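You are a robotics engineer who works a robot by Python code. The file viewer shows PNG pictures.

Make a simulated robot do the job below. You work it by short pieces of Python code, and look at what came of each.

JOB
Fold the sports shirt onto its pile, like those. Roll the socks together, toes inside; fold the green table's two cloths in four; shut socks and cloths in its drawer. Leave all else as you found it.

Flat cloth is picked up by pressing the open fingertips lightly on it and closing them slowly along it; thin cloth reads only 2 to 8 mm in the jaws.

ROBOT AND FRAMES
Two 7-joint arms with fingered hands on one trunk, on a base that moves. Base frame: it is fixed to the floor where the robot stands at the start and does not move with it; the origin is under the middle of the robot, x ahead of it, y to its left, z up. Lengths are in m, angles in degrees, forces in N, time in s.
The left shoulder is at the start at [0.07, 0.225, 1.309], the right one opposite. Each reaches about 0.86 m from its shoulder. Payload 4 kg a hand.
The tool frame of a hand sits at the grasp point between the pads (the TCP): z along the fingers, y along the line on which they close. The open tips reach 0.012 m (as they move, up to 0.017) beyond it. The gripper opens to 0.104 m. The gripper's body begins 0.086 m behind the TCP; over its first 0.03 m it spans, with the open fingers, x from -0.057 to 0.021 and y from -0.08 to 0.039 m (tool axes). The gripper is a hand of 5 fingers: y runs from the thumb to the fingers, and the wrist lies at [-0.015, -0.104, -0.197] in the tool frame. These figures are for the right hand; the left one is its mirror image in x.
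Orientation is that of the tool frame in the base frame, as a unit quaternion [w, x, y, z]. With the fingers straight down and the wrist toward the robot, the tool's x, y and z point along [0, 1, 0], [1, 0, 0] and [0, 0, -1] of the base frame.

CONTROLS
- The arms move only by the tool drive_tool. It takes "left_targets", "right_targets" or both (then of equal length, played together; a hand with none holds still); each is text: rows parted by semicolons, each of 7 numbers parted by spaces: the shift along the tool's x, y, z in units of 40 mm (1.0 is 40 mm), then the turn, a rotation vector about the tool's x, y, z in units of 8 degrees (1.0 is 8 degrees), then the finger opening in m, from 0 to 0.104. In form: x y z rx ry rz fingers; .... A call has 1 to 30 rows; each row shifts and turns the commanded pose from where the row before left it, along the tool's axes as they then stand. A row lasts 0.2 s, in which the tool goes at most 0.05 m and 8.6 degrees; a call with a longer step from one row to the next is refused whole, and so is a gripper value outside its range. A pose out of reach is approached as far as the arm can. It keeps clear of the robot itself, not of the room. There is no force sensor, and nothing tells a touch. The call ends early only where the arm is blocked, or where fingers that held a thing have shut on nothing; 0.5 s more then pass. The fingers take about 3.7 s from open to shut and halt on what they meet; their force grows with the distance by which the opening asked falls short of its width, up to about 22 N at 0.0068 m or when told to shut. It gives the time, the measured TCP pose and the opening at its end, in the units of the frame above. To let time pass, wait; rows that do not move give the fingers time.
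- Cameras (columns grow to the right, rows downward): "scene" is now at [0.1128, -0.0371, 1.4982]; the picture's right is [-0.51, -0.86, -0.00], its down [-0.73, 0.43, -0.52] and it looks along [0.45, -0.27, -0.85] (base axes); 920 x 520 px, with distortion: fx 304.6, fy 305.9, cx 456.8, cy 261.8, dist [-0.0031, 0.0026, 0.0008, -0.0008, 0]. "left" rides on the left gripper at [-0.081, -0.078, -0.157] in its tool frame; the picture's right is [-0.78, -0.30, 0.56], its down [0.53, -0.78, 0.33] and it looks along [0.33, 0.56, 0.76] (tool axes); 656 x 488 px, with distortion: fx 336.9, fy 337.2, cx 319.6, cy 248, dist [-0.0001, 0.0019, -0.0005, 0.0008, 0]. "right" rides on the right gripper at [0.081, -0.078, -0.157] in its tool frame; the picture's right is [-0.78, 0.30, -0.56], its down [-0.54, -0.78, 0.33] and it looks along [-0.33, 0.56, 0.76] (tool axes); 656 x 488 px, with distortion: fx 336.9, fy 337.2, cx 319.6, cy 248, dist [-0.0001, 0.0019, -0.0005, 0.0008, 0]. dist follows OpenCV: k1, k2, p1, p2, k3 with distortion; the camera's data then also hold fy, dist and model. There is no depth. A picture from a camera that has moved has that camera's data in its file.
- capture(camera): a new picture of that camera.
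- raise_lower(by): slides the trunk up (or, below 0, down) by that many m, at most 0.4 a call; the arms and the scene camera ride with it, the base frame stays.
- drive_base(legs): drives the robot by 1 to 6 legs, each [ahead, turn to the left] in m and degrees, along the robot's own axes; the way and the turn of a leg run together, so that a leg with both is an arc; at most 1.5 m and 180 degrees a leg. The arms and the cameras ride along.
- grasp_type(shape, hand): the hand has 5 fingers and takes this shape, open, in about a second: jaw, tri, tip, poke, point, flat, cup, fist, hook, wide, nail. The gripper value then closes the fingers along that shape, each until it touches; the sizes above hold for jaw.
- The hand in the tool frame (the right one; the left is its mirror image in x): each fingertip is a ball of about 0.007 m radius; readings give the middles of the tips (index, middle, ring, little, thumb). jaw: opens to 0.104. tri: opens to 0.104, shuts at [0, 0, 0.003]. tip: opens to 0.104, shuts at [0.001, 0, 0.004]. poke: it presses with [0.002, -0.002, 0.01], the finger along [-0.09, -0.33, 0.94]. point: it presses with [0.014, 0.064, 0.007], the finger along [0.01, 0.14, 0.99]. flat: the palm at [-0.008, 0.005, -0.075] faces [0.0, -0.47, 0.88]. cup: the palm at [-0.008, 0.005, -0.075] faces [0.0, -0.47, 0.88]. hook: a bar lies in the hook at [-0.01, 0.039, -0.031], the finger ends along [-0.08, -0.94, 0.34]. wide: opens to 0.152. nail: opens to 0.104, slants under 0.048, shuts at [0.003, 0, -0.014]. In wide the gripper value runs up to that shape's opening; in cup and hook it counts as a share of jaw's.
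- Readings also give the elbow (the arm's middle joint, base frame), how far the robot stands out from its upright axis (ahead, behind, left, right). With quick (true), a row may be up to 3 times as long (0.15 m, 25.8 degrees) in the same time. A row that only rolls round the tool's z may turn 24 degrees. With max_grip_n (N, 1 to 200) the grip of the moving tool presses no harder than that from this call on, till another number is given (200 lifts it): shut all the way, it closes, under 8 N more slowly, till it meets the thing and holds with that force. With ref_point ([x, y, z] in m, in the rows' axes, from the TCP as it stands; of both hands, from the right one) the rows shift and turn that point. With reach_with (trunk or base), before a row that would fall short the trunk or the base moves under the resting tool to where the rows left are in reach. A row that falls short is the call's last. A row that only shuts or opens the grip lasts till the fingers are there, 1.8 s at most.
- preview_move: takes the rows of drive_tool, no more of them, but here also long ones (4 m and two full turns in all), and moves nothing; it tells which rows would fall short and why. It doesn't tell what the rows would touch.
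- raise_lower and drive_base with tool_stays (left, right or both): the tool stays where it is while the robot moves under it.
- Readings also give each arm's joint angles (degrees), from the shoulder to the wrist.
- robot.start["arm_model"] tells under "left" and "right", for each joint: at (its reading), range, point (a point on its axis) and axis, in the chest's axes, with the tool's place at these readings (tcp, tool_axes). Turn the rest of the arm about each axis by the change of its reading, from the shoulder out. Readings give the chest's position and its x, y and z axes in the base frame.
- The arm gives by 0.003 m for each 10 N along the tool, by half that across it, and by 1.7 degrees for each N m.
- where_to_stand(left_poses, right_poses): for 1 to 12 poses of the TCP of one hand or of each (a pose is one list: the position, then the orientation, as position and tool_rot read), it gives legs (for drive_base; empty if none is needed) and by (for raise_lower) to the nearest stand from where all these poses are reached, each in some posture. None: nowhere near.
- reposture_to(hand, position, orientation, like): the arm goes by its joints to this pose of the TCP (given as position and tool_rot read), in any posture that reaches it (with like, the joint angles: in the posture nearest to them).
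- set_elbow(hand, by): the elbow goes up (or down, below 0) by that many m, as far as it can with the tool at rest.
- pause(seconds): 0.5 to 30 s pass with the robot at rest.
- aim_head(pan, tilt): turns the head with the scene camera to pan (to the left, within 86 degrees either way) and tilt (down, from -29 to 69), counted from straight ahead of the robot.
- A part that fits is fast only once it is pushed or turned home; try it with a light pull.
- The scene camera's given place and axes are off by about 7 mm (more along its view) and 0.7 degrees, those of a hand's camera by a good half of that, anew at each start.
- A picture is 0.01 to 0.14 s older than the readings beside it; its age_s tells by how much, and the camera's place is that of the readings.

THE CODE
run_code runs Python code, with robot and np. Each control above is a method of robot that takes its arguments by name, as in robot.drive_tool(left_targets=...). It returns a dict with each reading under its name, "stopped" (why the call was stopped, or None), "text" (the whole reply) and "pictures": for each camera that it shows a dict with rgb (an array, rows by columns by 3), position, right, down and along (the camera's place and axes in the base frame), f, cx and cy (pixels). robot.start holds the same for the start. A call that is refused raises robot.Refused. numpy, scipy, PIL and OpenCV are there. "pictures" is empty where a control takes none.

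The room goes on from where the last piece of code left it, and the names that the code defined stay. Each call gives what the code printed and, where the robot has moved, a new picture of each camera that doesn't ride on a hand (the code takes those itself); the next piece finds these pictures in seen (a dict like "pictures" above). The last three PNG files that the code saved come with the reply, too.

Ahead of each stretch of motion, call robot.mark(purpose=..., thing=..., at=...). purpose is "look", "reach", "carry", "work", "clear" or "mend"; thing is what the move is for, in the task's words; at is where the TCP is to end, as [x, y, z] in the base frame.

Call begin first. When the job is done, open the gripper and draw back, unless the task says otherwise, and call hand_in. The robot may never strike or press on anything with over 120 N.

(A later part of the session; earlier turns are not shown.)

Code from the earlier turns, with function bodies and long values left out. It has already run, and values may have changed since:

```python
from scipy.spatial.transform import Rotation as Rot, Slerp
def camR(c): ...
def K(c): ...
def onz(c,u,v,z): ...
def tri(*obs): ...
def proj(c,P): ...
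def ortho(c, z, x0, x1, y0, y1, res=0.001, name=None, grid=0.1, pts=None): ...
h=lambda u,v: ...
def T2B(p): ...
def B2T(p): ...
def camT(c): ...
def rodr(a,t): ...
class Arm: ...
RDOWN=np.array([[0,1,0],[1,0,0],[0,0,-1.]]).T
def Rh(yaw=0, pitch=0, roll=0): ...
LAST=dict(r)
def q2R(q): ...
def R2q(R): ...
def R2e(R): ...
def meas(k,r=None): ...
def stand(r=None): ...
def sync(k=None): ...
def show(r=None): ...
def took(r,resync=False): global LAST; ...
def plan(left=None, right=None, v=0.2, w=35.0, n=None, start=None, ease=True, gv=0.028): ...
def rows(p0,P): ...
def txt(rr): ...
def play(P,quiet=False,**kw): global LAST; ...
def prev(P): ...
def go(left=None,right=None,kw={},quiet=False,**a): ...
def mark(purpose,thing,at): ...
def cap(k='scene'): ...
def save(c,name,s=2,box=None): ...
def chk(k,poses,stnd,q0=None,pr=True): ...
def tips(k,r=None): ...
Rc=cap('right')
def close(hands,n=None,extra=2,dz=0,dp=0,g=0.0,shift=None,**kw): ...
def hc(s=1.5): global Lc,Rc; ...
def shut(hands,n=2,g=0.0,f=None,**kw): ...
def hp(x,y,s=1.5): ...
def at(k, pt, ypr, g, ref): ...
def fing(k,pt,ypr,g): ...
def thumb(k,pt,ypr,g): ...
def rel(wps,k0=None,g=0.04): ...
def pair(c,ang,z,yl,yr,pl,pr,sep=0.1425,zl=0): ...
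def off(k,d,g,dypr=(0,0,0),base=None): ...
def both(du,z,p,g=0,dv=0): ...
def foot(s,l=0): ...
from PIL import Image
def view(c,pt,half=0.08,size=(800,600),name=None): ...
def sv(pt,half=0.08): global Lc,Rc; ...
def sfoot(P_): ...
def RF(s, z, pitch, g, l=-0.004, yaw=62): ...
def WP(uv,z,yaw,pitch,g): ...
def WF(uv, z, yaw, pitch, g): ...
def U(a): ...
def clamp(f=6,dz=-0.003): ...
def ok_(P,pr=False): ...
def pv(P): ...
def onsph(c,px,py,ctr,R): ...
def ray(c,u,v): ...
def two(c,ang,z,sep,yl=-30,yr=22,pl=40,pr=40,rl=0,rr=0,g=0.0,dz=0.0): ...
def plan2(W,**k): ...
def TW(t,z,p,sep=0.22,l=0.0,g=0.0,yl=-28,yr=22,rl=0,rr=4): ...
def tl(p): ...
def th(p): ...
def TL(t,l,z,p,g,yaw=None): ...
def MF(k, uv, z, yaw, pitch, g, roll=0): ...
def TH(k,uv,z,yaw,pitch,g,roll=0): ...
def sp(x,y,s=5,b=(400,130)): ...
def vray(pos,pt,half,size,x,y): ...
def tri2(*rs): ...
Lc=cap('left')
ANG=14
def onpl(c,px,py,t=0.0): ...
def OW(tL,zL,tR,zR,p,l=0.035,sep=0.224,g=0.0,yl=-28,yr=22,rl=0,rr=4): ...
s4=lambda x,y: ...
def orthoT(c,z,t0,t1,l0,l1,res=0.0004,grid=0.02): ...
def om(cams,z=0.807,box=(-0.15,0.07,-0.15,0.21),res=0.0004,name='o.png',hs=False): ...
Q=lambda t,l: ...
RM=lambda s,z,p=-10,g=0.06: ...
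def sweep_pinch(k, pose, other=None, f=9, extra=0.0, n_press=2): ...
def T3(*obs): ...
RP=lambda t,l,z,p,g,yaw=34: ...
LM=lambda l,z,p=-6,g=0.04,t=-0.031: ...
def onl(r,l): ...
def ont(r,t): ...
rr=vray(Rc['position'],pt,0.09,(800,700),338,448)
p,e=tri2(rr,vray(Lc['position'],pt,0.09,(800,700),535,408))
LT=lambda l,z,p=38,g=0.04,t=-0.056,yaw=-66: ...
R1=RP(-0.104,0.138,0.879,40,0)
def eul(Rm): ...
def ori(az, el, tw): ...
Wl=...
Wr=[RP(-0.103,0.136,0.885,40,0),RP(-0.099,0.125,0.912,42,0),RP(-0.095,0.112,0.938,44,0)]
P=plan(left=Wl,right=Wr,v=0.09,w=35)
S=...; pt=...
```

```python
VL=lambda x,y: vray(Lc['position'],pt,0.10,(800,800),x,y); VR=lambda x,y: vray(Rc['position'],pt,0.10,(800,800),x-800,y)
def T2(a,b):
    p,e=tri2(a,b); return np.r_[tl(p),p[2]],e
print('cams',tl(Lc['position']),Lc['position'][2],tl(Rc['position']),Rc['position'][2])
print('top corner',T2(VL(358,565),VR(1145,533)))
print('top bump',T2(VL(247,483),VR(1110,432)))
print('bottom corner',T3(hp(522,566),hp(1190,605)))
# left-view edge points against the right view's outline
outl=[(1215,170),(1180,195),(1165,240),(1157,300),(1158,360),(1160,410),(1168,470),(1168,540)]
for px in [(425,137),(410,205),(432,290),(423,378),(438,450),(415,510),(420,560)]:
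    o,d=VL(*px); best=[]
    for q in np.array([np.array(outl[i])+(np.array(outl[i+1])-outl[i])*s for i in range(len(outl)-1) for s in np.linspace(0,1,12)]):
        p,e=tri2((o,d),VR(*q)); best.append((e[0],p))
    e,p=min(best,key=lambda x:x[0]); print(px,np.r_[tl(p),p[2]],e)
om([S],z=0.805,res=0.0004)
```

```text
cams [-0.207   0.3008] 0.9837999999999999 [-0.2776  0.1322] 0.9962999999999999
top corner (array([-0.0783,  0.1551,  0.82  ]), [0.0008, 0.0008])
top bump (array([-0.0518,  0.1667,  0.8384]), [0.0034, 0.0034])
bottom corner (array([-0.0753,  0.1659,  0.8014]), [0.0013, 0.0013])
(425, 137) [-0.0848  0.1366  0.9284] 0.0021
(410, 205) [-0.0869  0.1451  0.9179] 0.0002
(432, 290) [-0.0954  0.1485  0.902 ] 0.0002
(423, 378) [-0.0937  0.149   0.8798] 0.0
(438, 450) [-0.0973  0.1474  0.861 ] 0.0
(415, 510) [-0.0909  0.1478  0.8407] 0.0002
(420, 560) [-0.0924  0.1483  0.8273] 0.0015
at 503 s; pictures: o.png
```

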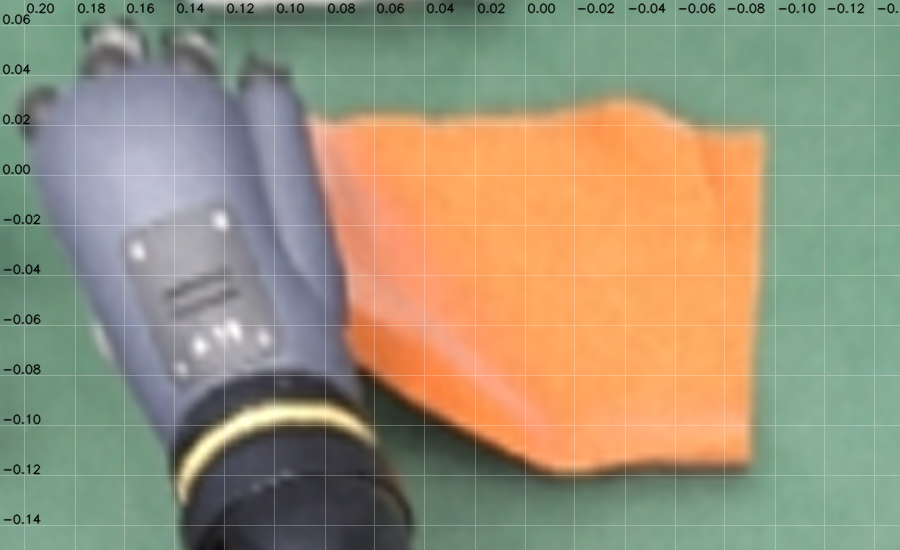

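```python
def body(k,p):
    p=np.array(p,float); R_=Rh(*p[3:6]); s=1 if k=='right' else -1; g=p[6]
    pts={'cam':([0.081,-0.078,-0.157],0.028),'rod':([0.04,-0.09,-0.165],0.012),'wrist':([-0.015,-0.104,-0.197],0.045),'ring':([-0.015,-0.07,-0.15],0.04),'palm':([-0.012,-0.02,-0.11],0.035),'mcp':([0.008,0.025,-0.085],0.014),'mcp4':([-0.045,0.02,-0.085],0.014),
         'pip':([0.006,0.03+g/3,-0.04],0.011),'idx':([0.006,g/2+0.007,0.004],0.008),'lit':([-0.043,g/2+0.008,-0.015],0.008),'litpip':([-0.047,0.03+g/3,-0.05],0.011),'th':([0,-g/2-0.008,0.003],0.008),'thenar':([0,-0.04-g/6,-0.06],0.02)}
    return {n:(p[:3]+R_@(np.array(v[0])*[s,1,1]),v[1]) for n,v in pts.items()}
def clear(pl,pr):
    A,B=body('left',pl),body('right',pr)
    d=sorted((np.linalg.norm(a[0]-b[0])-a[1]-b[1],n,m) for n,a in A.items() for m,b in B.items())
    lo=min((a[0][2]-a[1],n) for n,a in A.items())
    return [(round(x[0],3),x[1],x[2]) for x in d[:2]],(round(lo[0],3),lo[1])
RQ=lambda t,l,z,p,roll=0,g=0,yaw=34:[*Q(t,l),z,yaw,p,roll,g]
for az,el,tw,rl in [(-42,28,75,0),(-42,28,75,22),(-42,25,85,22),(-50,28,75,15)]:
    pl=[*Q(-0.078,0.128),0.868,*ori(az,el,tw),0.05]; print(az,el,tw,rl,clear(pl,RQ(-0.095,0.112,0.938,44,rl)))
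seq=[([*Q(-0.105,0.172),0.885,*ori(-44,27,78),0.052],RQ(-0.095,0.112,0.938,44,22)),
     ([*Q(-0.078,0.128),0.868,*ori(-44,27,78),0.052],RQ(-0.095,0.112,0.938,44,22)),
     ([*Q(-0.062,0.135),0.852,*ori(-58,35,45),0.04],RQ(-0.105,0.122,0.905,46,16)),
     ([*Q(-0.05,0.142),0.838,*ori(-68,45,15),0.03],RQ(-0.112,0.132,0.865,44,8))]
for a,b in seq: print(clear(a,b))
chk('left',[s[0] for s in seq],stand()); chk('right',[s[1] for s in seq],stand())
print(pv(plan2(seq,v=0.08,w=30)))
```

```text
-42 28 75 0 ([(np.float64(0.012), 'cam', 'cam'), (np.float64(0.04), 'rod', 'cam')], (np.float64(0.838), 'lit'))
-42 28 75 22 ([(np.float64(0.05), 'thenar', 'th'), (np.float64(0.056), 'th', 'th')], (np.float64(0.838), 'lit'))
-42 25 85 22 ([(np.float64(0.046), 'thenar', 'th'), (np.float64(0.051), 'th', 'th')], (np.float64(0.83), 'lit'))
-50 28 75 15 ([(np.float64(0.054), 'thenar', 'th'), (np.float64(0.056), 'th', 'th')], (np.float64(0.838), 'lit'))
([(np.float64(0.061), 'th', 'th'), (np.float64(0.062), 'idx', 'idx')], (np.float64(0.853), 'lit'))
([(np.float64(0.05), 'thenar', 'th'), (np.float64(0.055), 'th', 'th')], (np.float64(0.836), 'lit'))
([(np.float64(0.046), 'pip', 'idx'), (np.float64(0.049), 'mcp', 'idx')], (np.float64(0.826), 'th'))
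([(np.float64(0.049), 'idx', 'idx'), (np.float64(0.049), 'pip', 'idx')], (np.float64(0.812), 'th'))
left [  0.3865  -0.1885   0.885   40.4881  10.6757 -62.4846] err 0.000 0.0 d 0.447 [-20.  26.  -0.  99. 103. -15. -17.] elb [-0.12 -0.18  1.02]
left [  0.4234  -0.2247   0.868   40.4881  10.6757 -62.4846] err 0.000 0.0 d 0.465 [-14.  20.  -5.  94.  92. -14. -13.] elb [-0.08 -0.21  1.  ]
left [  0.4372  -0.214    0.852    2.1624  35.3963 -45.2809] err 0.000 0.0 d 0.549 [  4.  13.  12.  69. 103. -61. -67.] elb [ 0.02 -0.22  0.99]
left [  0.4471  -0.2043   0.838  -47.2464  43.0795 -14.5108] err 0.000 0.0 d 0.616 [  25.   20.    1.   40.  101.  -86. -101.] elb [ 0.12 -0.16  1.04]
right [ 0.4107 -0.2443  0.938  34.     44.     22.    ] err 0.000 0.0 d 0.487 [ 27.   8. -74.  88. -52. -33.  98.] elb [ 0.25 -0.73  1.02]
right [ 0.4107 -0.2443  0.938  34.     44.     22.    ] err 0.000 0.0 d 0.487 [ 22.   7. -68.  88. -52. -29.  92.] elb [ 0.23 -0.73  1.01]
right [ 0.3986 -0.237   0.905  34.     46.     16.    ] err 0.000 0.0 d 0.511 [ 17.   2. -67.  81. -68. -31.  98.] elb [ 0.2  -0.71  1.  ]
right [ 0.3894 -0.229   0.865  34.     44.      8.    ] err 0.000 0.0 d 0.541 [ 18.  -3. -72.  72. -71. -41.  99.] elb [ 0.19 -0.68  1.  ]
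True
at 503 s; pictures: scene
```

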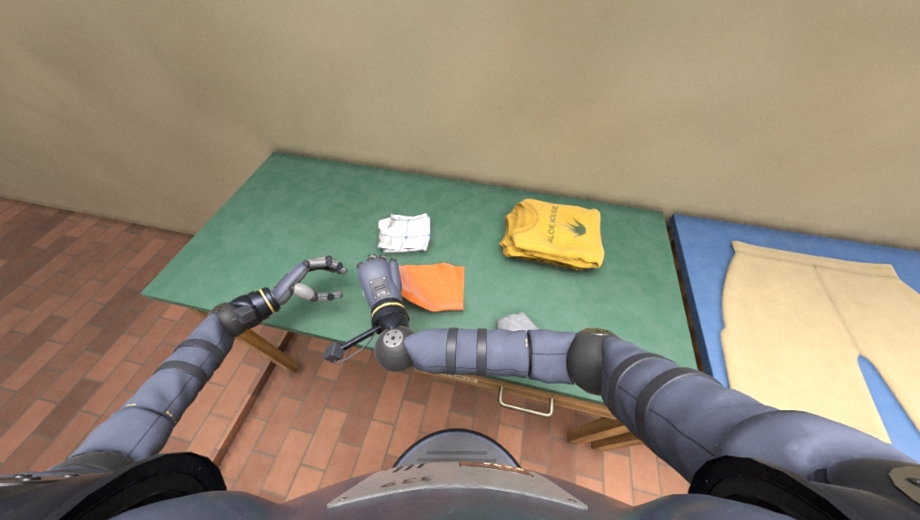

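```python
P=plan2(seq[:1],v=0.08,w=30)
mark('reach','orange cloth',seq[1][0]); play(P); print(LAST['right_fingertips'])
hc(); a=view(Rc,pt,0.10,(800,800)); b=view(Lc,pt,0.10,(800,800)); Image.fromarray(np.hstack([b,a])).save('v.png')
print([np.r_[tl(p),p[2].round(4)] for p in tips('left')])
```

```text
t 505.4 stopped None stand [-0.0209 -0.5381  1.3098 13.1641] out [0.52, 0.27, 0.48, 0.32]
  left [  0.3857  -0.1882   0.8854  40.7111  10.9403 -62.6255   0.051 ] err [-0.0008  0.0004  0.0004] q [-19.0, 34.7, -8.8, 98.8, 136.6, -6.9, -44.2] elb [-0.114 -0.138  1.045]
  right [ 0.4107 -0.2433  0.9384 33.9385 44.1132 22.0723  0.    ] err [-0.      0.001   0.0004] q [38.8, 10.1, -88.8, 88.2, -50.1, -42.9, 111.3] elb [ 0.308 -0.732  1.054]
[[0.0059, 0.0043, 0.0054], [-0.0112, 0.0036, 0.0052], [-0.0269, 0.0005, 0.0014], [-0.0424, 0.0026, -0.0117], [0.0001, -0.0084, 0.004]]
[array([-0.0747,  0.1818,  0.8945]), array([-0.0753,  0.1891,  0.8805]), array([-0.0793,  0.2013,  0.8677]), array([-0.0828,  0.2177,  0.8602]), array([-0.1329,  0.1555,  0.8772])]
at 505 s; pictures: scene, h.png, v.png
```

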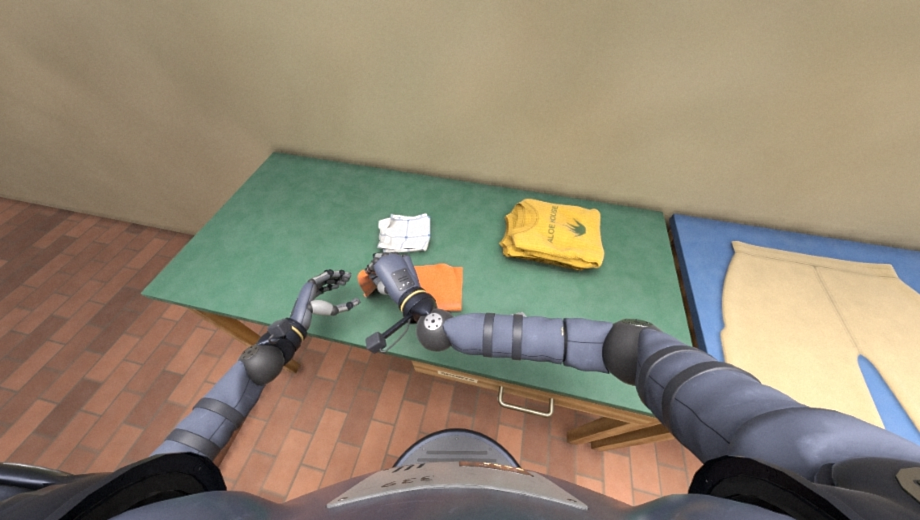

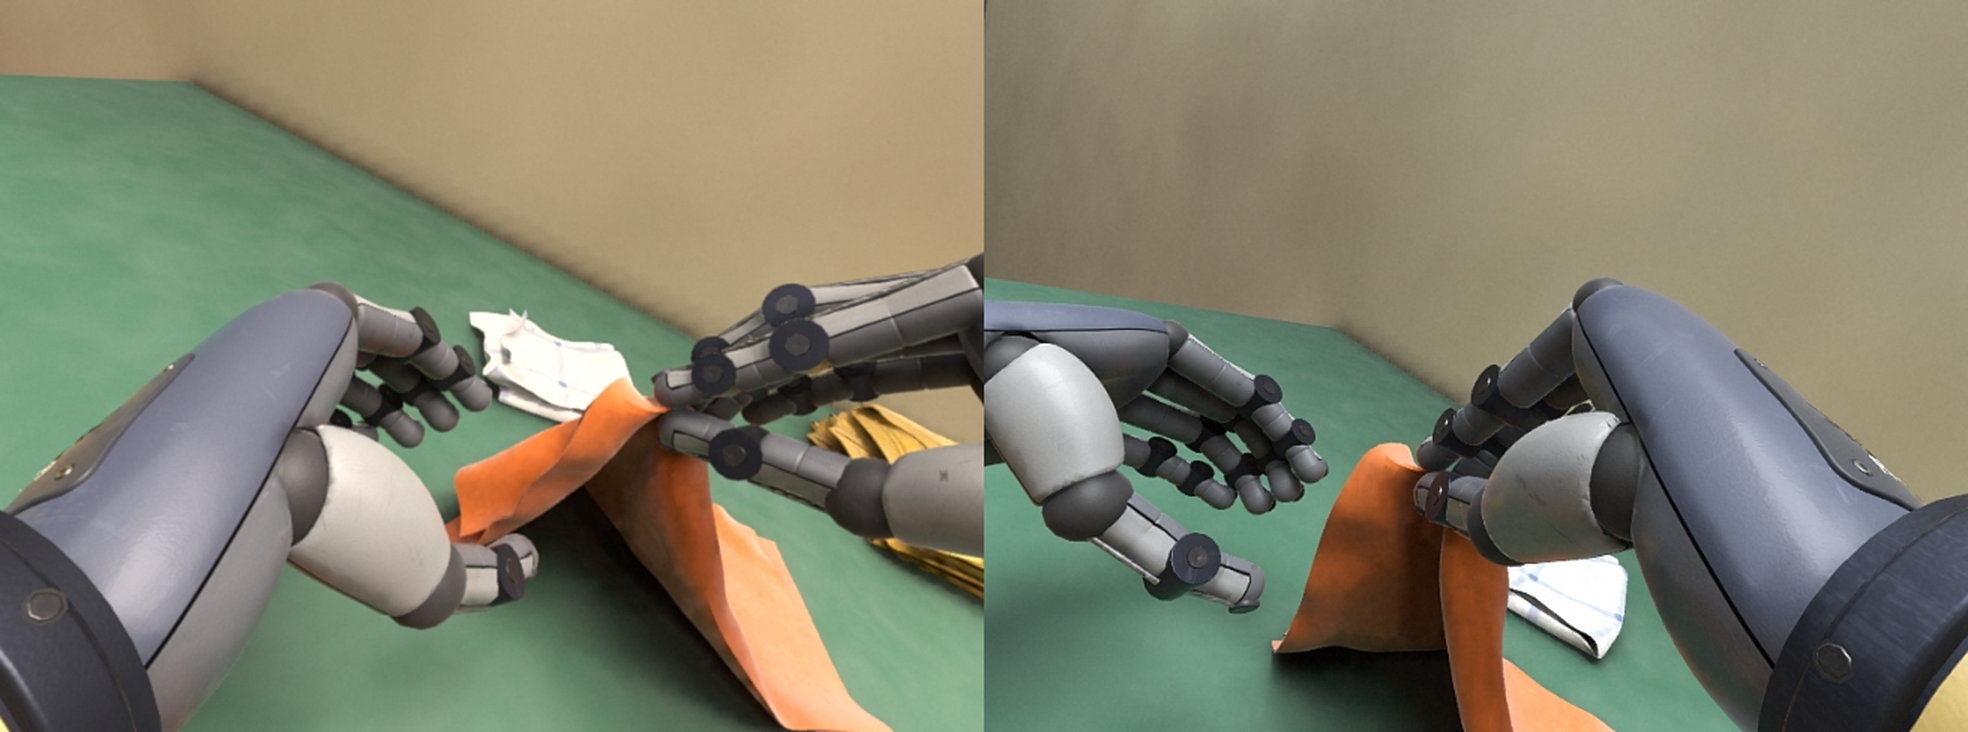

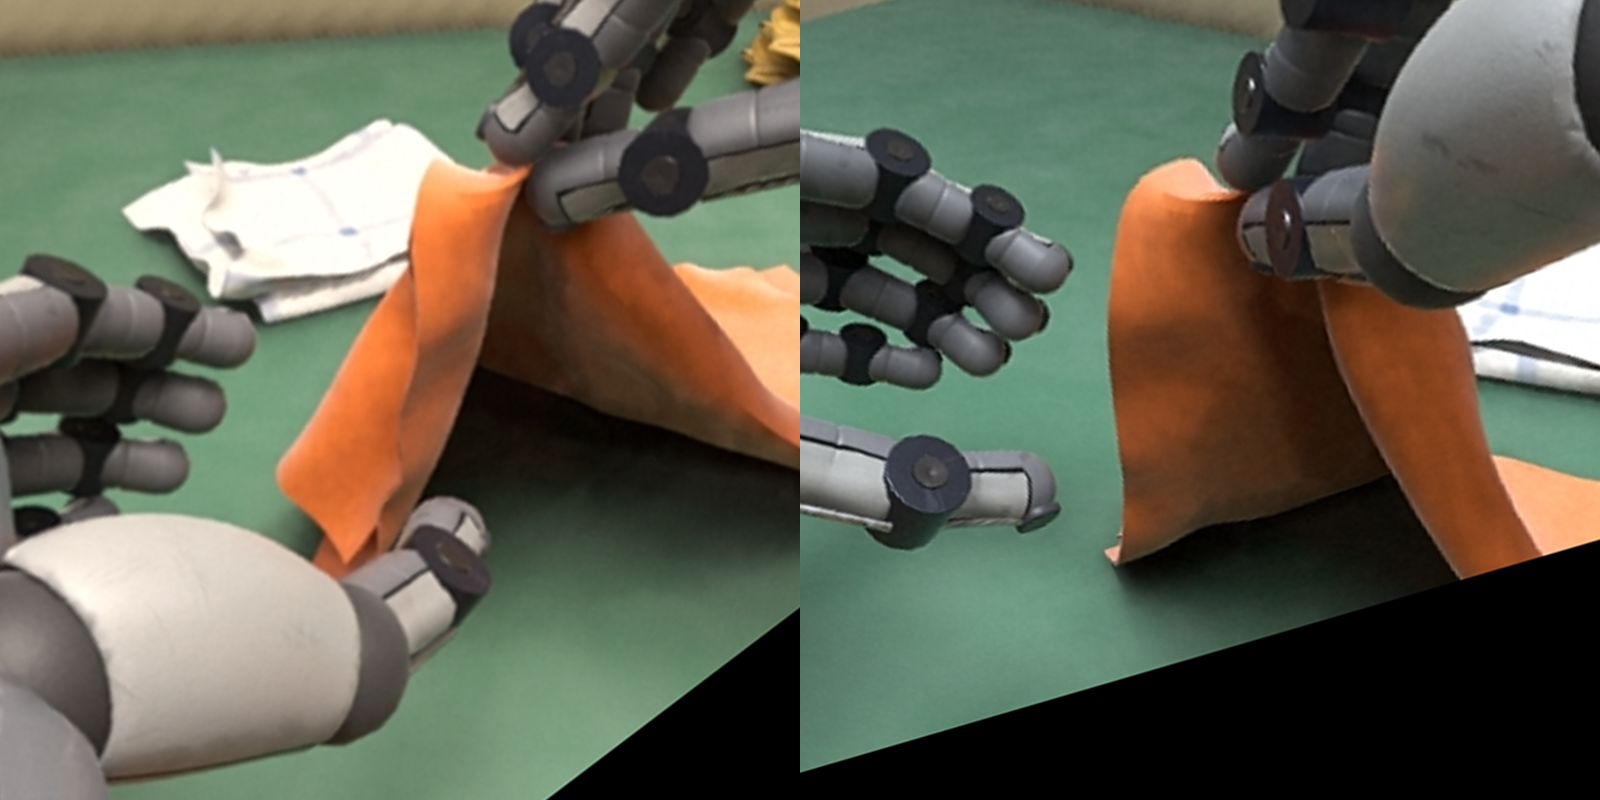

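```python
def edge_match(Lpx,outl):
    for px in Lpx:
        o,d=VL(*px); best=[]
        for q in np.array([np.array(outl[i])+(np.array(outl[i+1])-outl[i])*s for i in range(len(outl)-1) for s in np.linspace(0,1,15)]):
            p,e=tri2((o,d),VR(*q)); best.append((e[0],p))
        e,p=min(best,key=lambda x:x[0]); print(px,np.r_[tl(p),p[2]],e)
print('cams',tl(Lc['position']),Lc['position'][2],tl(Rc['position']),Rc['position'][2])
edge_match([(435,158),(410,240),(418,330),(402,410),(402,480),(380,530)],[(1190,158),(1140,178),(1120,220),(1108,310),(1115,400),(1124,480),(1120,565)])
for px in [(1120,567),(1190,528),(1290,510),(1388,475)]:
    o,d=VR(*px); q=o+d*(0.803-o[2])/d[2]; print('hem',tl(q))
for px in [(277,475),(330,385),(345,565)]:
    print('top layer',[onl(VL(*px),l) for l in (0.14,0.15,0.16)])
```

```text
cams [-0.244   0.2168] 1.0116999999999998 [-0.2681  0.0669] 1.0104999999999997
(435, 158) [-0.0913  0.1377  0.9333] 0.0002
(410, 240) [-0.1022  0.1483  0.9233] 0.0001
(418, 330) [-0.1081  0.1492  0.9064] 0.0002
(402, 410) [-0.1047  0.1511  0.8841] 0.0001
(402, 480) [-0.104   0.1508  0.8631] 0.0003
(380, 530) [-0.0981  0.1539  0.8412] 0.0003
hem [-0.0852  0.1628]
hem [-0.0627  0.15  ]
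hem [-0.044   0.1242]
hem [-0.0164  0.0996]
top layer [array([0.0466, 0.14  , 0.7299]), array([0.0088, 0.15  , 0.7666]), array([-0.029 ,  0.16  ,  0.8033])]
top layer [array([-0.0289,  0.14  ,  0.8335]), array([-0.0569,  0.15  ,  0.8567]), array([-0.0849,  0.16  ,  0.8799])]
top layer [array([-0.0333,  0.14  ,  0.7543]), array([-0.0608,  0.15  ,  0.7878]), array([-0.0882,  0.16  ,  0.8213])]
at 505 s; pictures: none, as the robot has not moved
```

```python
W=[[*Q(-0.086,0.134),0.868,*ori(-40,27,78),0.045],[*Q(-0.084,0.133),0.868,*ori(-42,27,78),0.024]]
mark('reach','orange cloth',W[-1]); go(left=W,v=0.06)
hc(); a=view(Rc,pt,0.10,(800,800)); b=view(Lc,pt,0.10,(800,800)); Image.fromarray(np.hstack([b,a])).save('v.png')
print([np.r_[tl(p),p[2].round(4)] for p in tips('left')])
```

```text
t 507.9 stopped None stand [-0.0208 -0.538   1.3098 13.1641] out [0.53, 0.27, 0.45, 0.32]
  left [  0.4159  -0.2215   0.8675  42.5655  10.7187 -62.5564   0.0241] err [-0.0005 -0.0002 -0.0005] q [-13.7, 29.1, -14.1, 95.6, 133.1, -2.1, -44.9] elb [-0.088 -0.162  1.023]
  right [ 0.4109 -0.2434  0.9381 33.869  43.9082 22.1418  0.    ] err [0.0002 0.0009 0.0001] q [38.8, 10.1, -88.8, 88.2, -50.1, -43.0, 111.3] elb [ 0.308 -0.732  1.054]
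[array([-0.0657,  0.1359,  0.8747]), array([-0.0663,  0.1442,  0.8606]), array([-0.0713,  0.1547,  0.8459]), array([-0.0771,  0.1719,  0.8386]), array([-0.0995,  0.1215,  0.8626])]
at 508 s; pictures: scene, h.png, v.png
```

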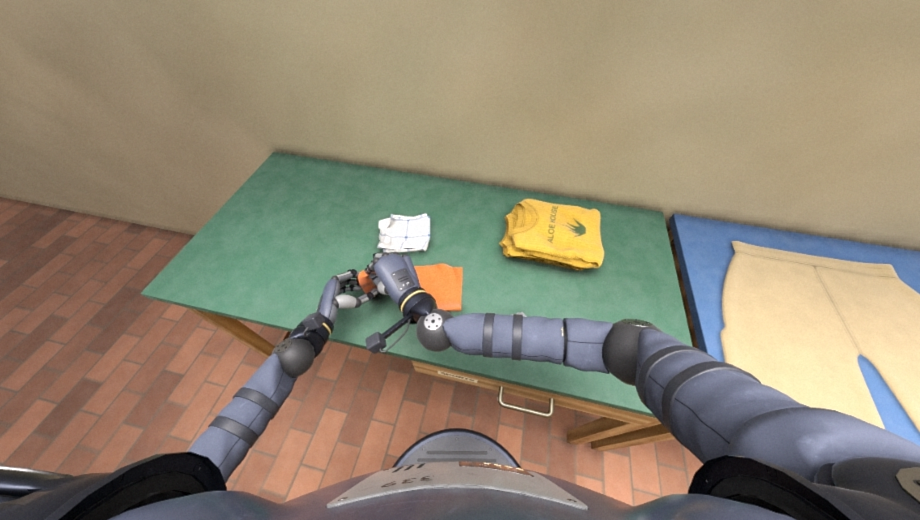

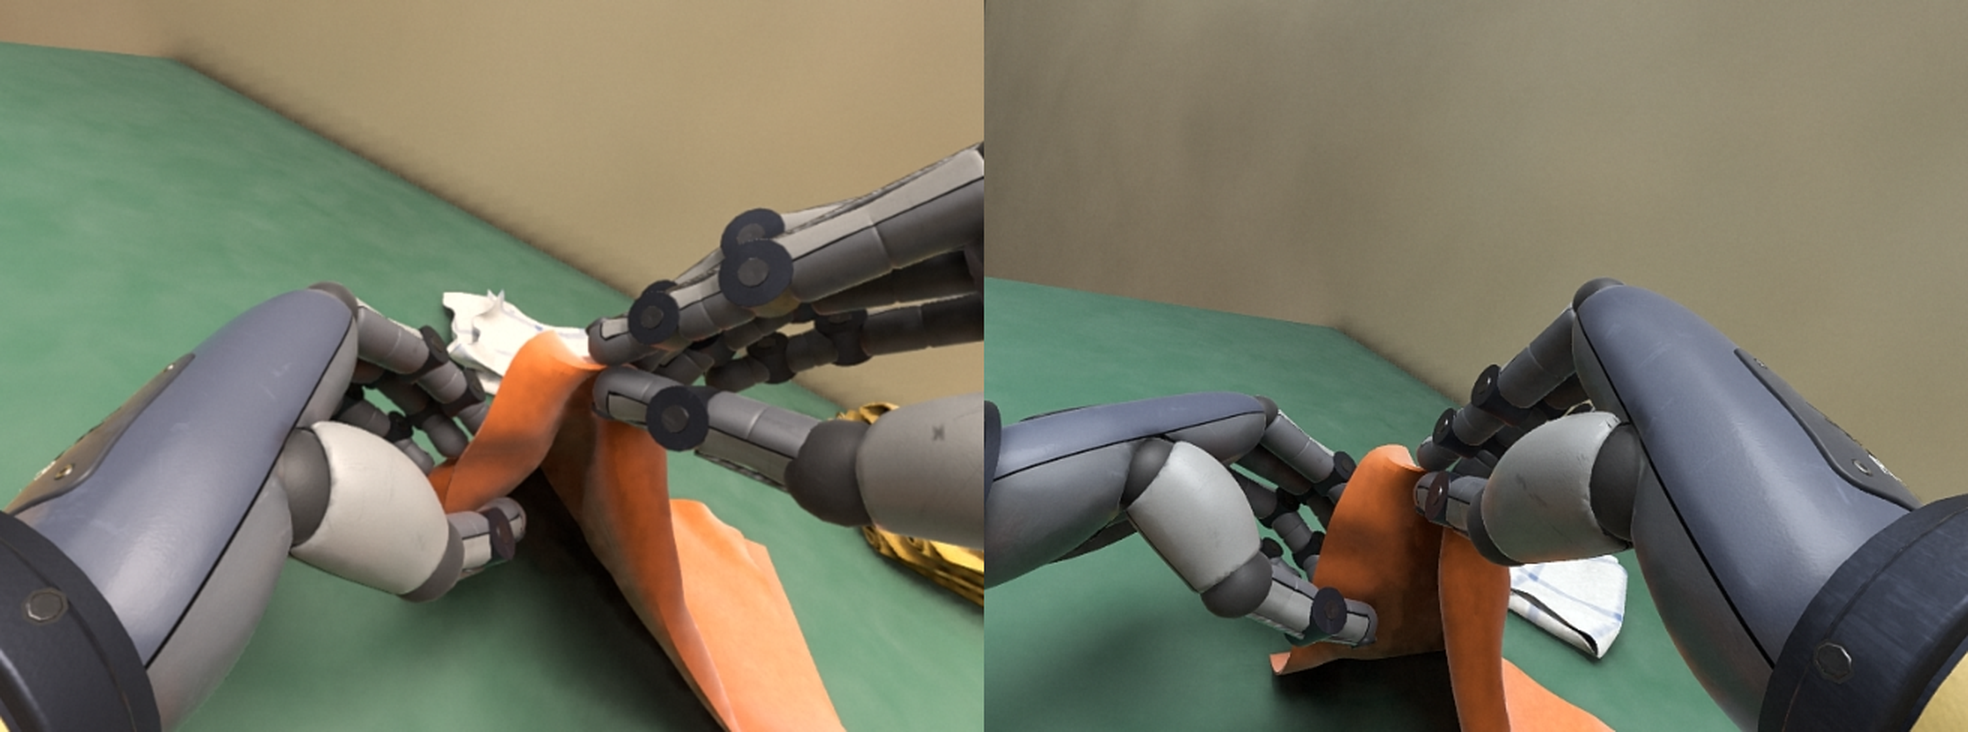

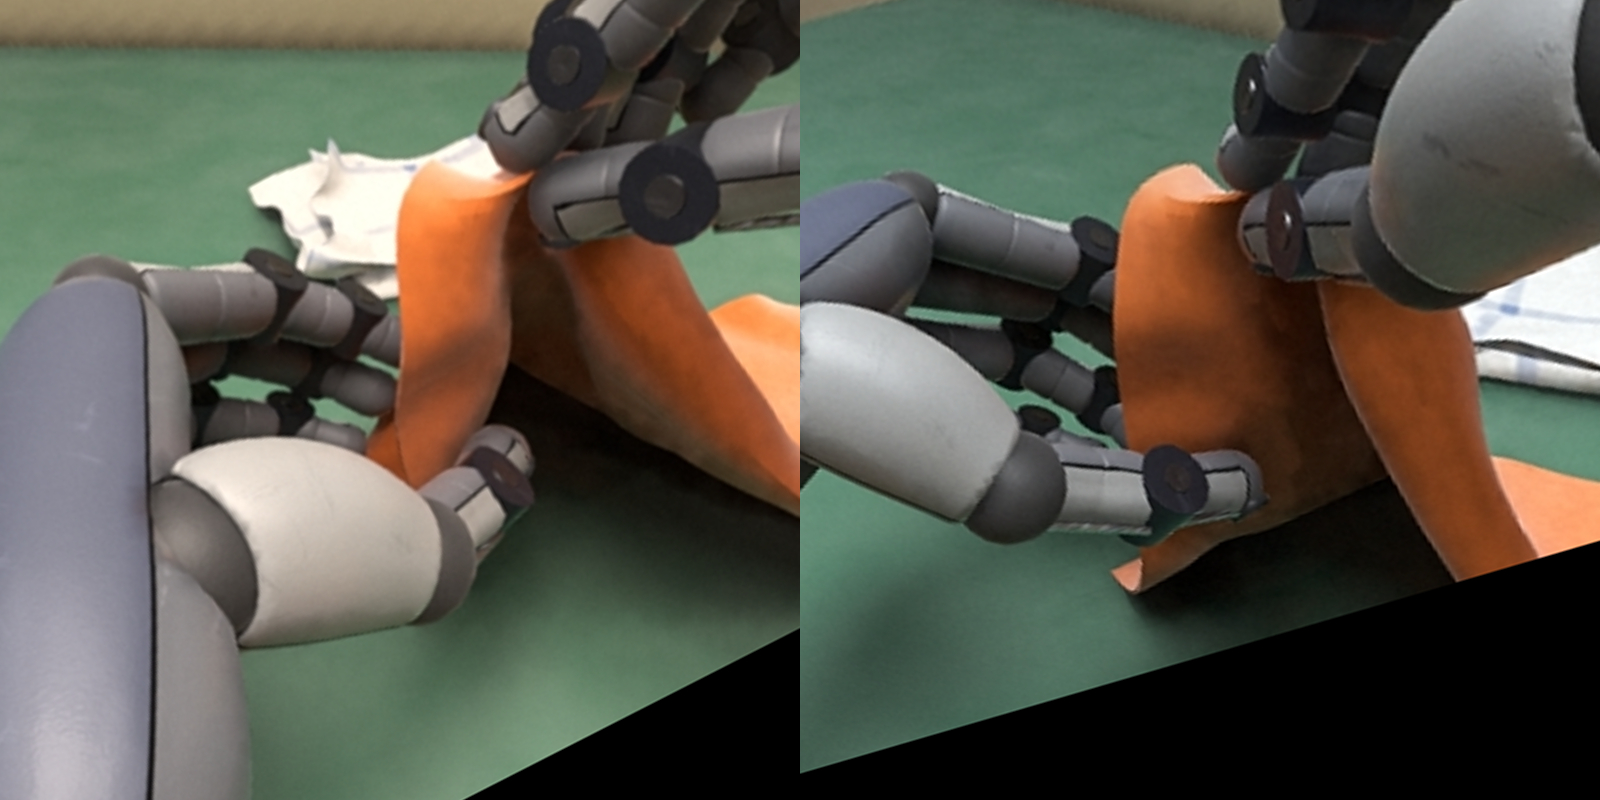

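```python
seq=[([*Q(-0.045,0.146),0.885,*ori(-50,27,78),0.024],RQ(-0.05,0.128,0.955,44,22)),
     ([*Q(0.003,0.163),0.880,*ori(-57,28,72),0.024],RQ(0.0,0.148,0.950,44,18)),
     ([*Q(-0.012,0.167),0.864,*ori(-57,34,54),0.024],RQ(-0.03,0.156,0.925,44,14)),
     ([*Q(-0.033,0.166),0.843,*ori(-58,45,27),0.024],RQ(-0.075,0.163,0.878,40,8)),
     (TH('left',Q(-0.048,0.176),0.8115,-60,32,0.024),RQ(-0.106,0.167,0.826,26,0))]
for a,b in seq: print(clear(a,b))
chk('left',[s[0] for s in seq],stand()); chk('right',[s[1] for s in seq],stand())
P=plan2(seq,v=0.08,w=30); print(len(P['left']),pv(P))
```

```text
([(np.float64(0.049), 'idx', 'th'), (np.float64(0.052), 'pip', 'idx')], (np.float64(0.85), 'lit'))
([(np.float64(0.044), 'pip', 'idx'), (np.float64(0.045), 'idx', 'th')], (np.float64(0.848), 'lit'))
([(np.float64(0.029), 'pip', 'idx'), (np.float64(0.038), 'pip', 'th')], (np.float64(0.845), 'th'))
([(np.float64(0.031), 'thenar', 'idx'), (np.float64(0.032), 'pip', 'idx')], (np.float64(0.82), 'th'))
([(np.float64(0.024), 'pip', 'litpip'), (np.float64(0.029), 'mcp', 'pip')], (np.float64(0.804), 'th'))
left [  0.451   -0.1992   0.885   34.4881  10.6757 -62.4846] err 0.000 0.0 d 0.485 [ -6.  27.  -8.  89. 102. -19. -15.] elb [-0.05 -0.16  1.02]
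left [  0.4935  -0.1711   0.88    24.3269  15.8337 -60.7916] err 0.000 0.0 d 0.548 [  8.  17.   7.  70.  98. -46. -32.] elb [ 0.04 -0.19  1.  ]
left [  0.478   -0.1709   0.864   10.8892  29.163  -50.1807] err 0.000 0.0 d 0.566 [ 11.  14.  15.  63.  98. -59. -57.] elb [ 0.05 -0.2   1.  ]
left [  0.4578  -0.1769   0.843  -22.2243  39.0528 -24.4176] err 0.000 0.0 d 0.586 [ 16.  17.  11.  55.  97. -73. -84.] elb [ 0.07 -0.18  1.01]
left [  0.4485  -0.1842   0.8246 -60.      32.       0.    ] err 0.000 0.0 d 0.601 [  24.   23.   -4.   48.   95.  -81. -104.] elb [ 0.11 -0.14  1.04]
right [ 0.4505 -0.2179  0.955  34.     44.     22.    ] err 0.000 0.0 d 0.511 [ 33.   5. -73.  82. -47. -30.  98.] elb [ 0.28 -0.71  1.04]
right [ 0.4942 -0.1864  0.95   34.     44.     18.    ] err 0.000 0.0 d 0.554 [ 35.  -4. -68.  68. -50. -27.  97.] elb [ 0.28 -0.66  1.05]
right [ 0.4632 -0.1859  0.925  34.     44.     14.    ] err 0.000 0.0 d 0.554 [ 31.  -6. -71.  68. -56. -33.  98.] elb [ 0.26 -0.65  1.03]
right [ 0.4178 -0.19    0.878  34.     40.      8.    ] err 0.000 0.0 d 0.561 [ 27.  -9. -75.  65. -57. -42.  95.] elb [ 0.23 -0.64  1.02]
right [ 0.3867 -0.1936  0.826  34.     26.      0.    ] err 0.000 0.0 d 0.578 [ 27. -15. -78.  58. -40. -52.  82.] elb [ 0.22 -0.61  1.03]
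["right hand would fall short: row 21, 22 (row 21: the arm would meet the robot's body; short by 0.008 m and 3.0 degrees; the last pose is in reach with the trunk moved by -0.05 m; with reach_with the robot looks for a place from wh"]
22 False
at 508 s; pictures: scene
```

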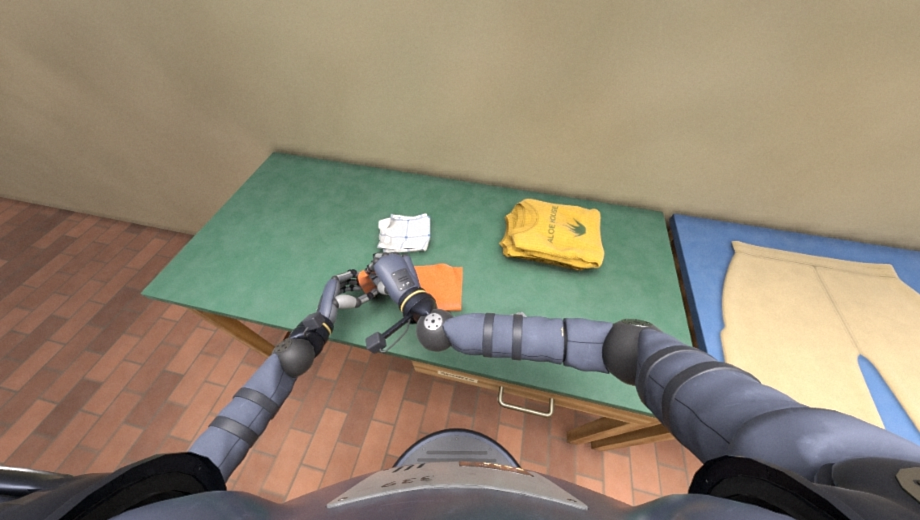

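```python
seq[2]=(seq[2][0],RQ(-0.03,0.156,0.925,44,16,yaw=36))
seq[3]=(seq[3][0],RQ(-0.075,0.163,0.878,38,15,yaw=38))
seq[4]=(seq[4][0],RQ(-0.106,0.166,0.829,25,13,yaw=40))
print(clear(*seq[4]),min((v[0][2]-v[1],n) for n,v in body('right',seq[4][1]).items()))
P=plan2(seq,v=0.08,w=30)
if pv(P):
    mark('mend','orange cloth',seq[-1][0]); play(P); print(LAST['right_fingertips'])
    pt=np.r_[Q(-0.05,0.17),0.82]
    hc(); a=view(Rc,pt,0.10,(800,800)); b=view(Lc,pt,0.10,(800,800)); Image.fromarray(np.hstack([b,a])).save('v.png')
    S=cap('scene'); save(S,'s.png',5,box=(320,200,560,380))
```

```text
([(np.float64(0.016), 'pip', 'litpip'), (np.float64(0.024), 'idx', 'lit')], (np.float64(0.804), 'th')) (np.float64(0.8149698163745636), 'th')
t 512.7 stopped None stand [-0.0207 -0.5379  1.3099 13.1641] out [0.6, 0.27, 0.48, 0.31]
  left [  0.4476  -0.1839   0.8243 -60.0379  31.8783   0.3481   0.0237] err [-0.0009  0.0003 -0.0003] q [26.3, 32.0, -26.2, 48.6, 115.9, -71.1, -106.4] elb [ 0.097 -0.108  1.063]
  right [ 0.3878 -0.1944  0.8287 39.8301 25.1873 12.7408  0.    ] err [ 0.0008  0.0002 -0.0003] q [39.9, -5.3, -93.1, 65.2, -25.8, -39.4, 97.0] elb [ 0.29  -0.645  1.059]
[[0.0059, 0.0043, 0.0054], [-0.0111, 0.0032, 0.0045], [-0.0269, 0.0005, 0.0014], [-0.0424, 0.0026, -0.0117], [0.0001, -0.0084, 0.004]]
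at 513 s; pictures: scene, h.png, v.png, s.png
```

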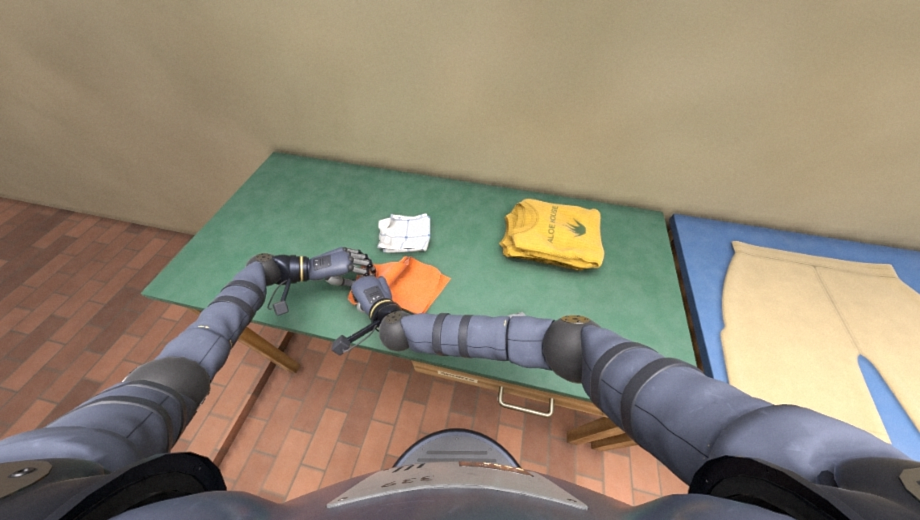

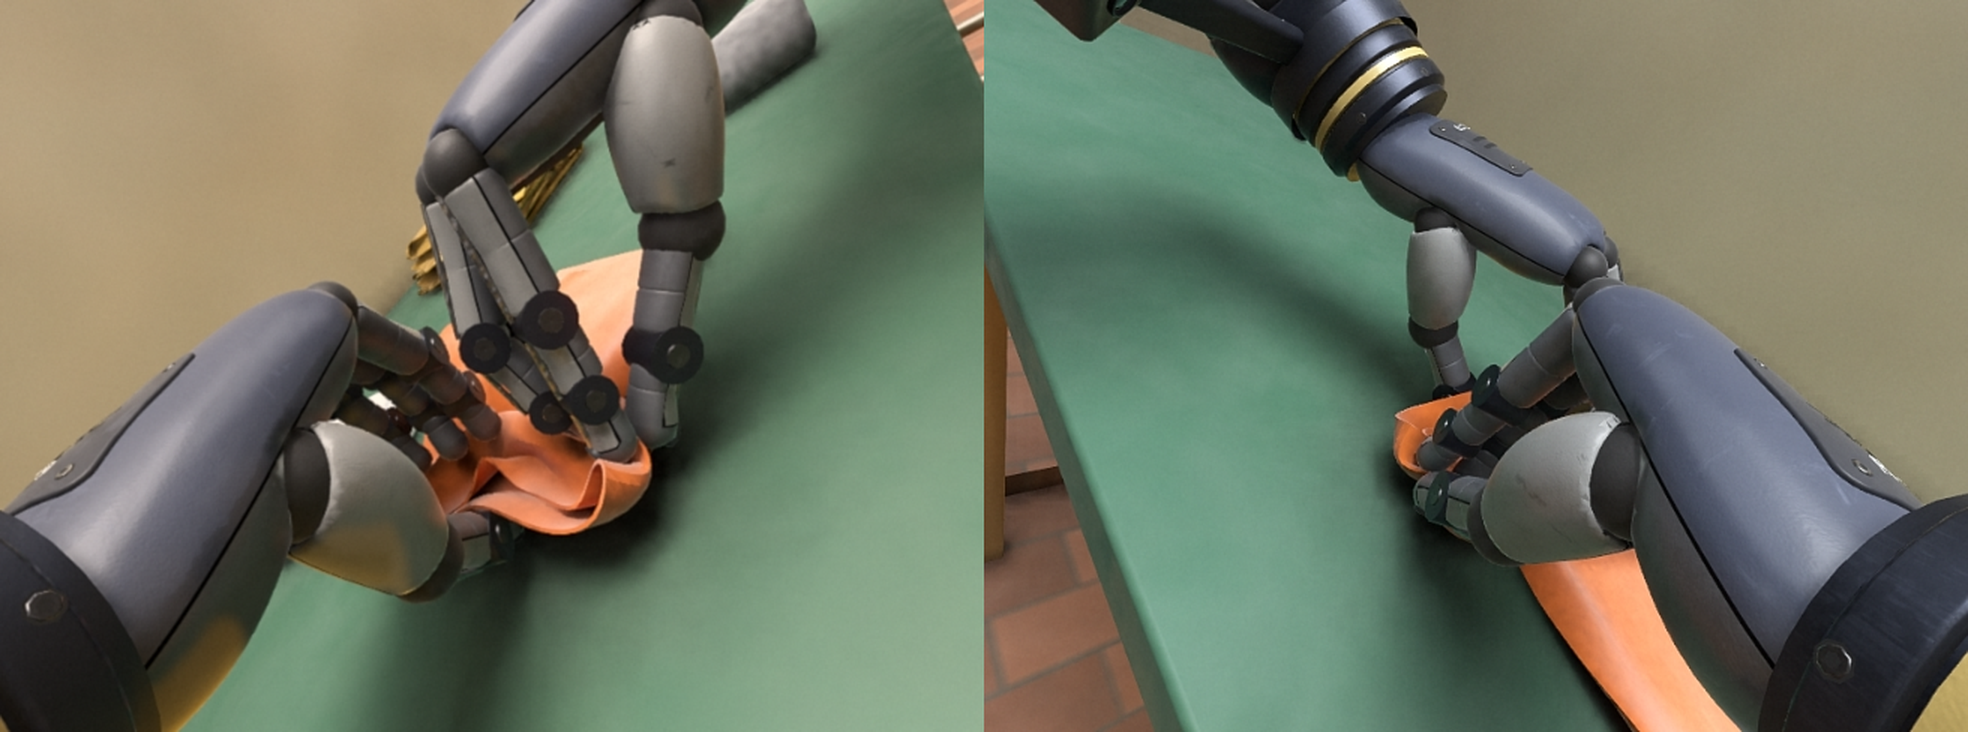

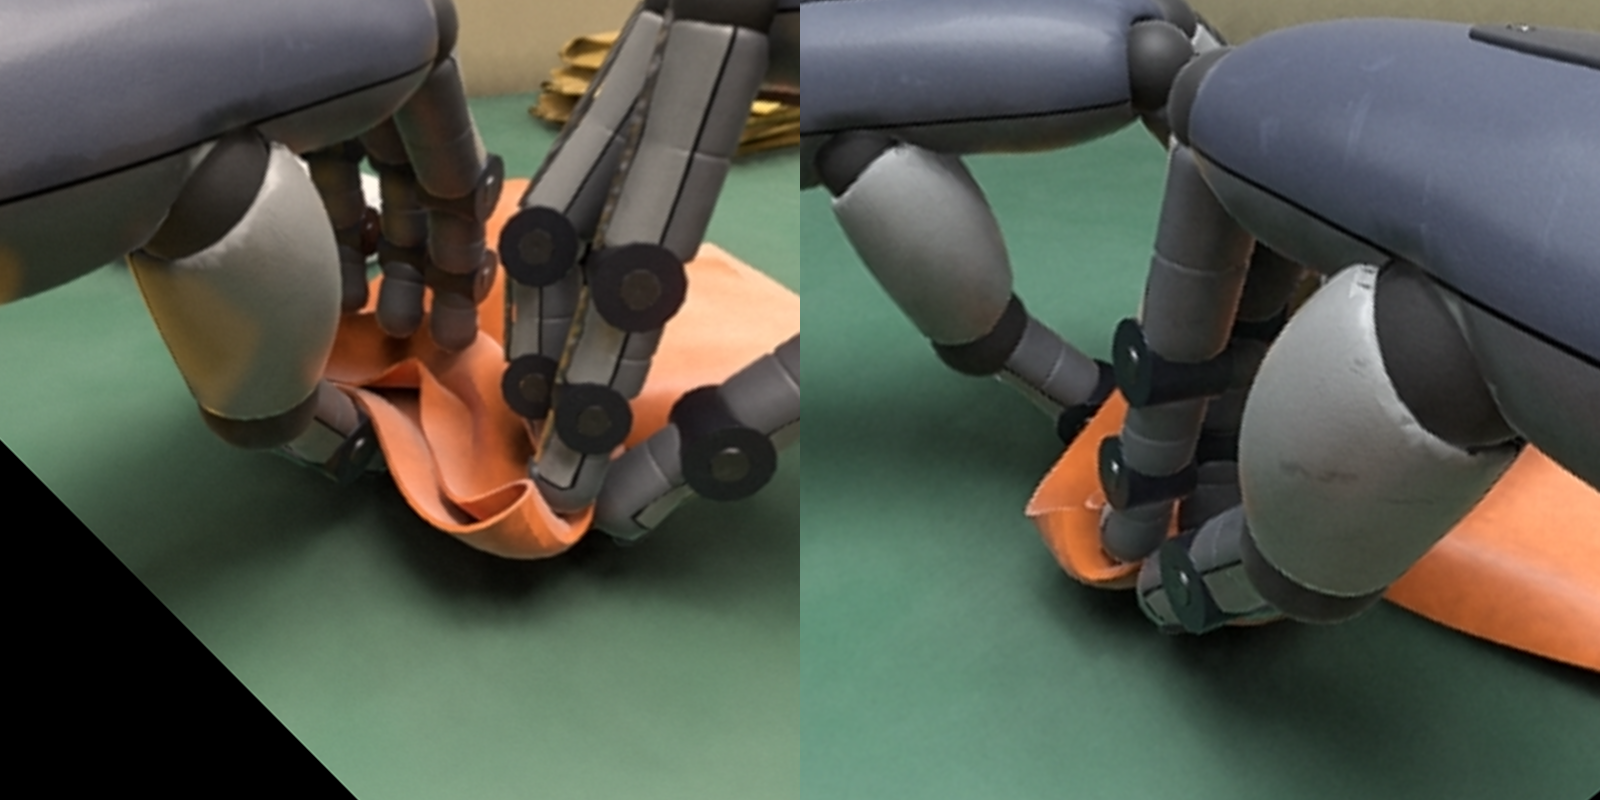

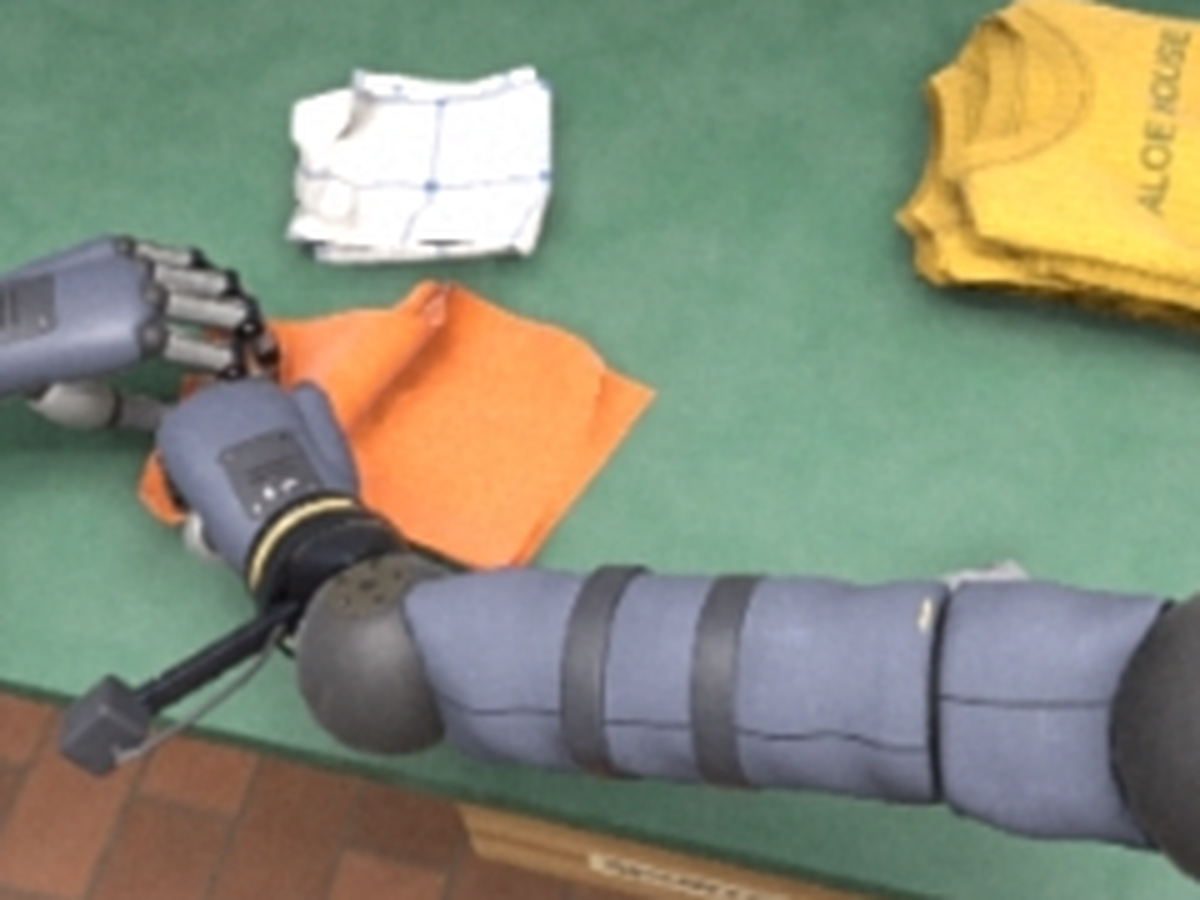

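```python
W=[RQ(-0.120,0.166,0.824,23,12,yaw=40),RQ(-0.122,0.166,0.826,23,12,g=0.02,yaw=40),RQ(-0.135,0.135,0.86,20,10,g=0.03,yaw=40),RQ(-0.15,0.04,0.915,14,4,g=0.035,yaw=42)]
P=plan(right=W,v=0.09,w=30)
if pv(P):
    mark('clear','orange cloth',W[-1]); play(P)
    hc(); a=view(Rc,pt,0.10,(800,800)); b=view(Lc,pt,0.10,(800,800)); Image.fromarray(np.hstack([b,a])).save('v.png')
    S=cap('scene'); save(S,'s.png',5,box=(320,200,560,380))
```

```text
t 517.2 stopped None stand [-0.0207 -0.5381  1.3093 13.1641] out [0.6, 0.27, 0.48, 0.34]
  left [  0.4477  -0.1839   0.8245 -59.8537  31.9971   0.2493   0.0237] err [-0.0008  0.0003 -0.0001] q [26.3, 32.0, -26.1, 48.7, 115.9, -71.1, -106.2] elb [ 0.097 -0.108  1.062]
  right [ 0.3753 -0.3265  0.9153 41.9629 14.1534  4.0161  0.0353] err [0.0006 0.001  0.0003] q [48.7, 15.1, -91.7, 106.3, 1.1, -66.1, 74.8] elb [ 0.35  -0.751  1.095]
at 517 s; pictures: scene, h.png, v.png, s.png
```

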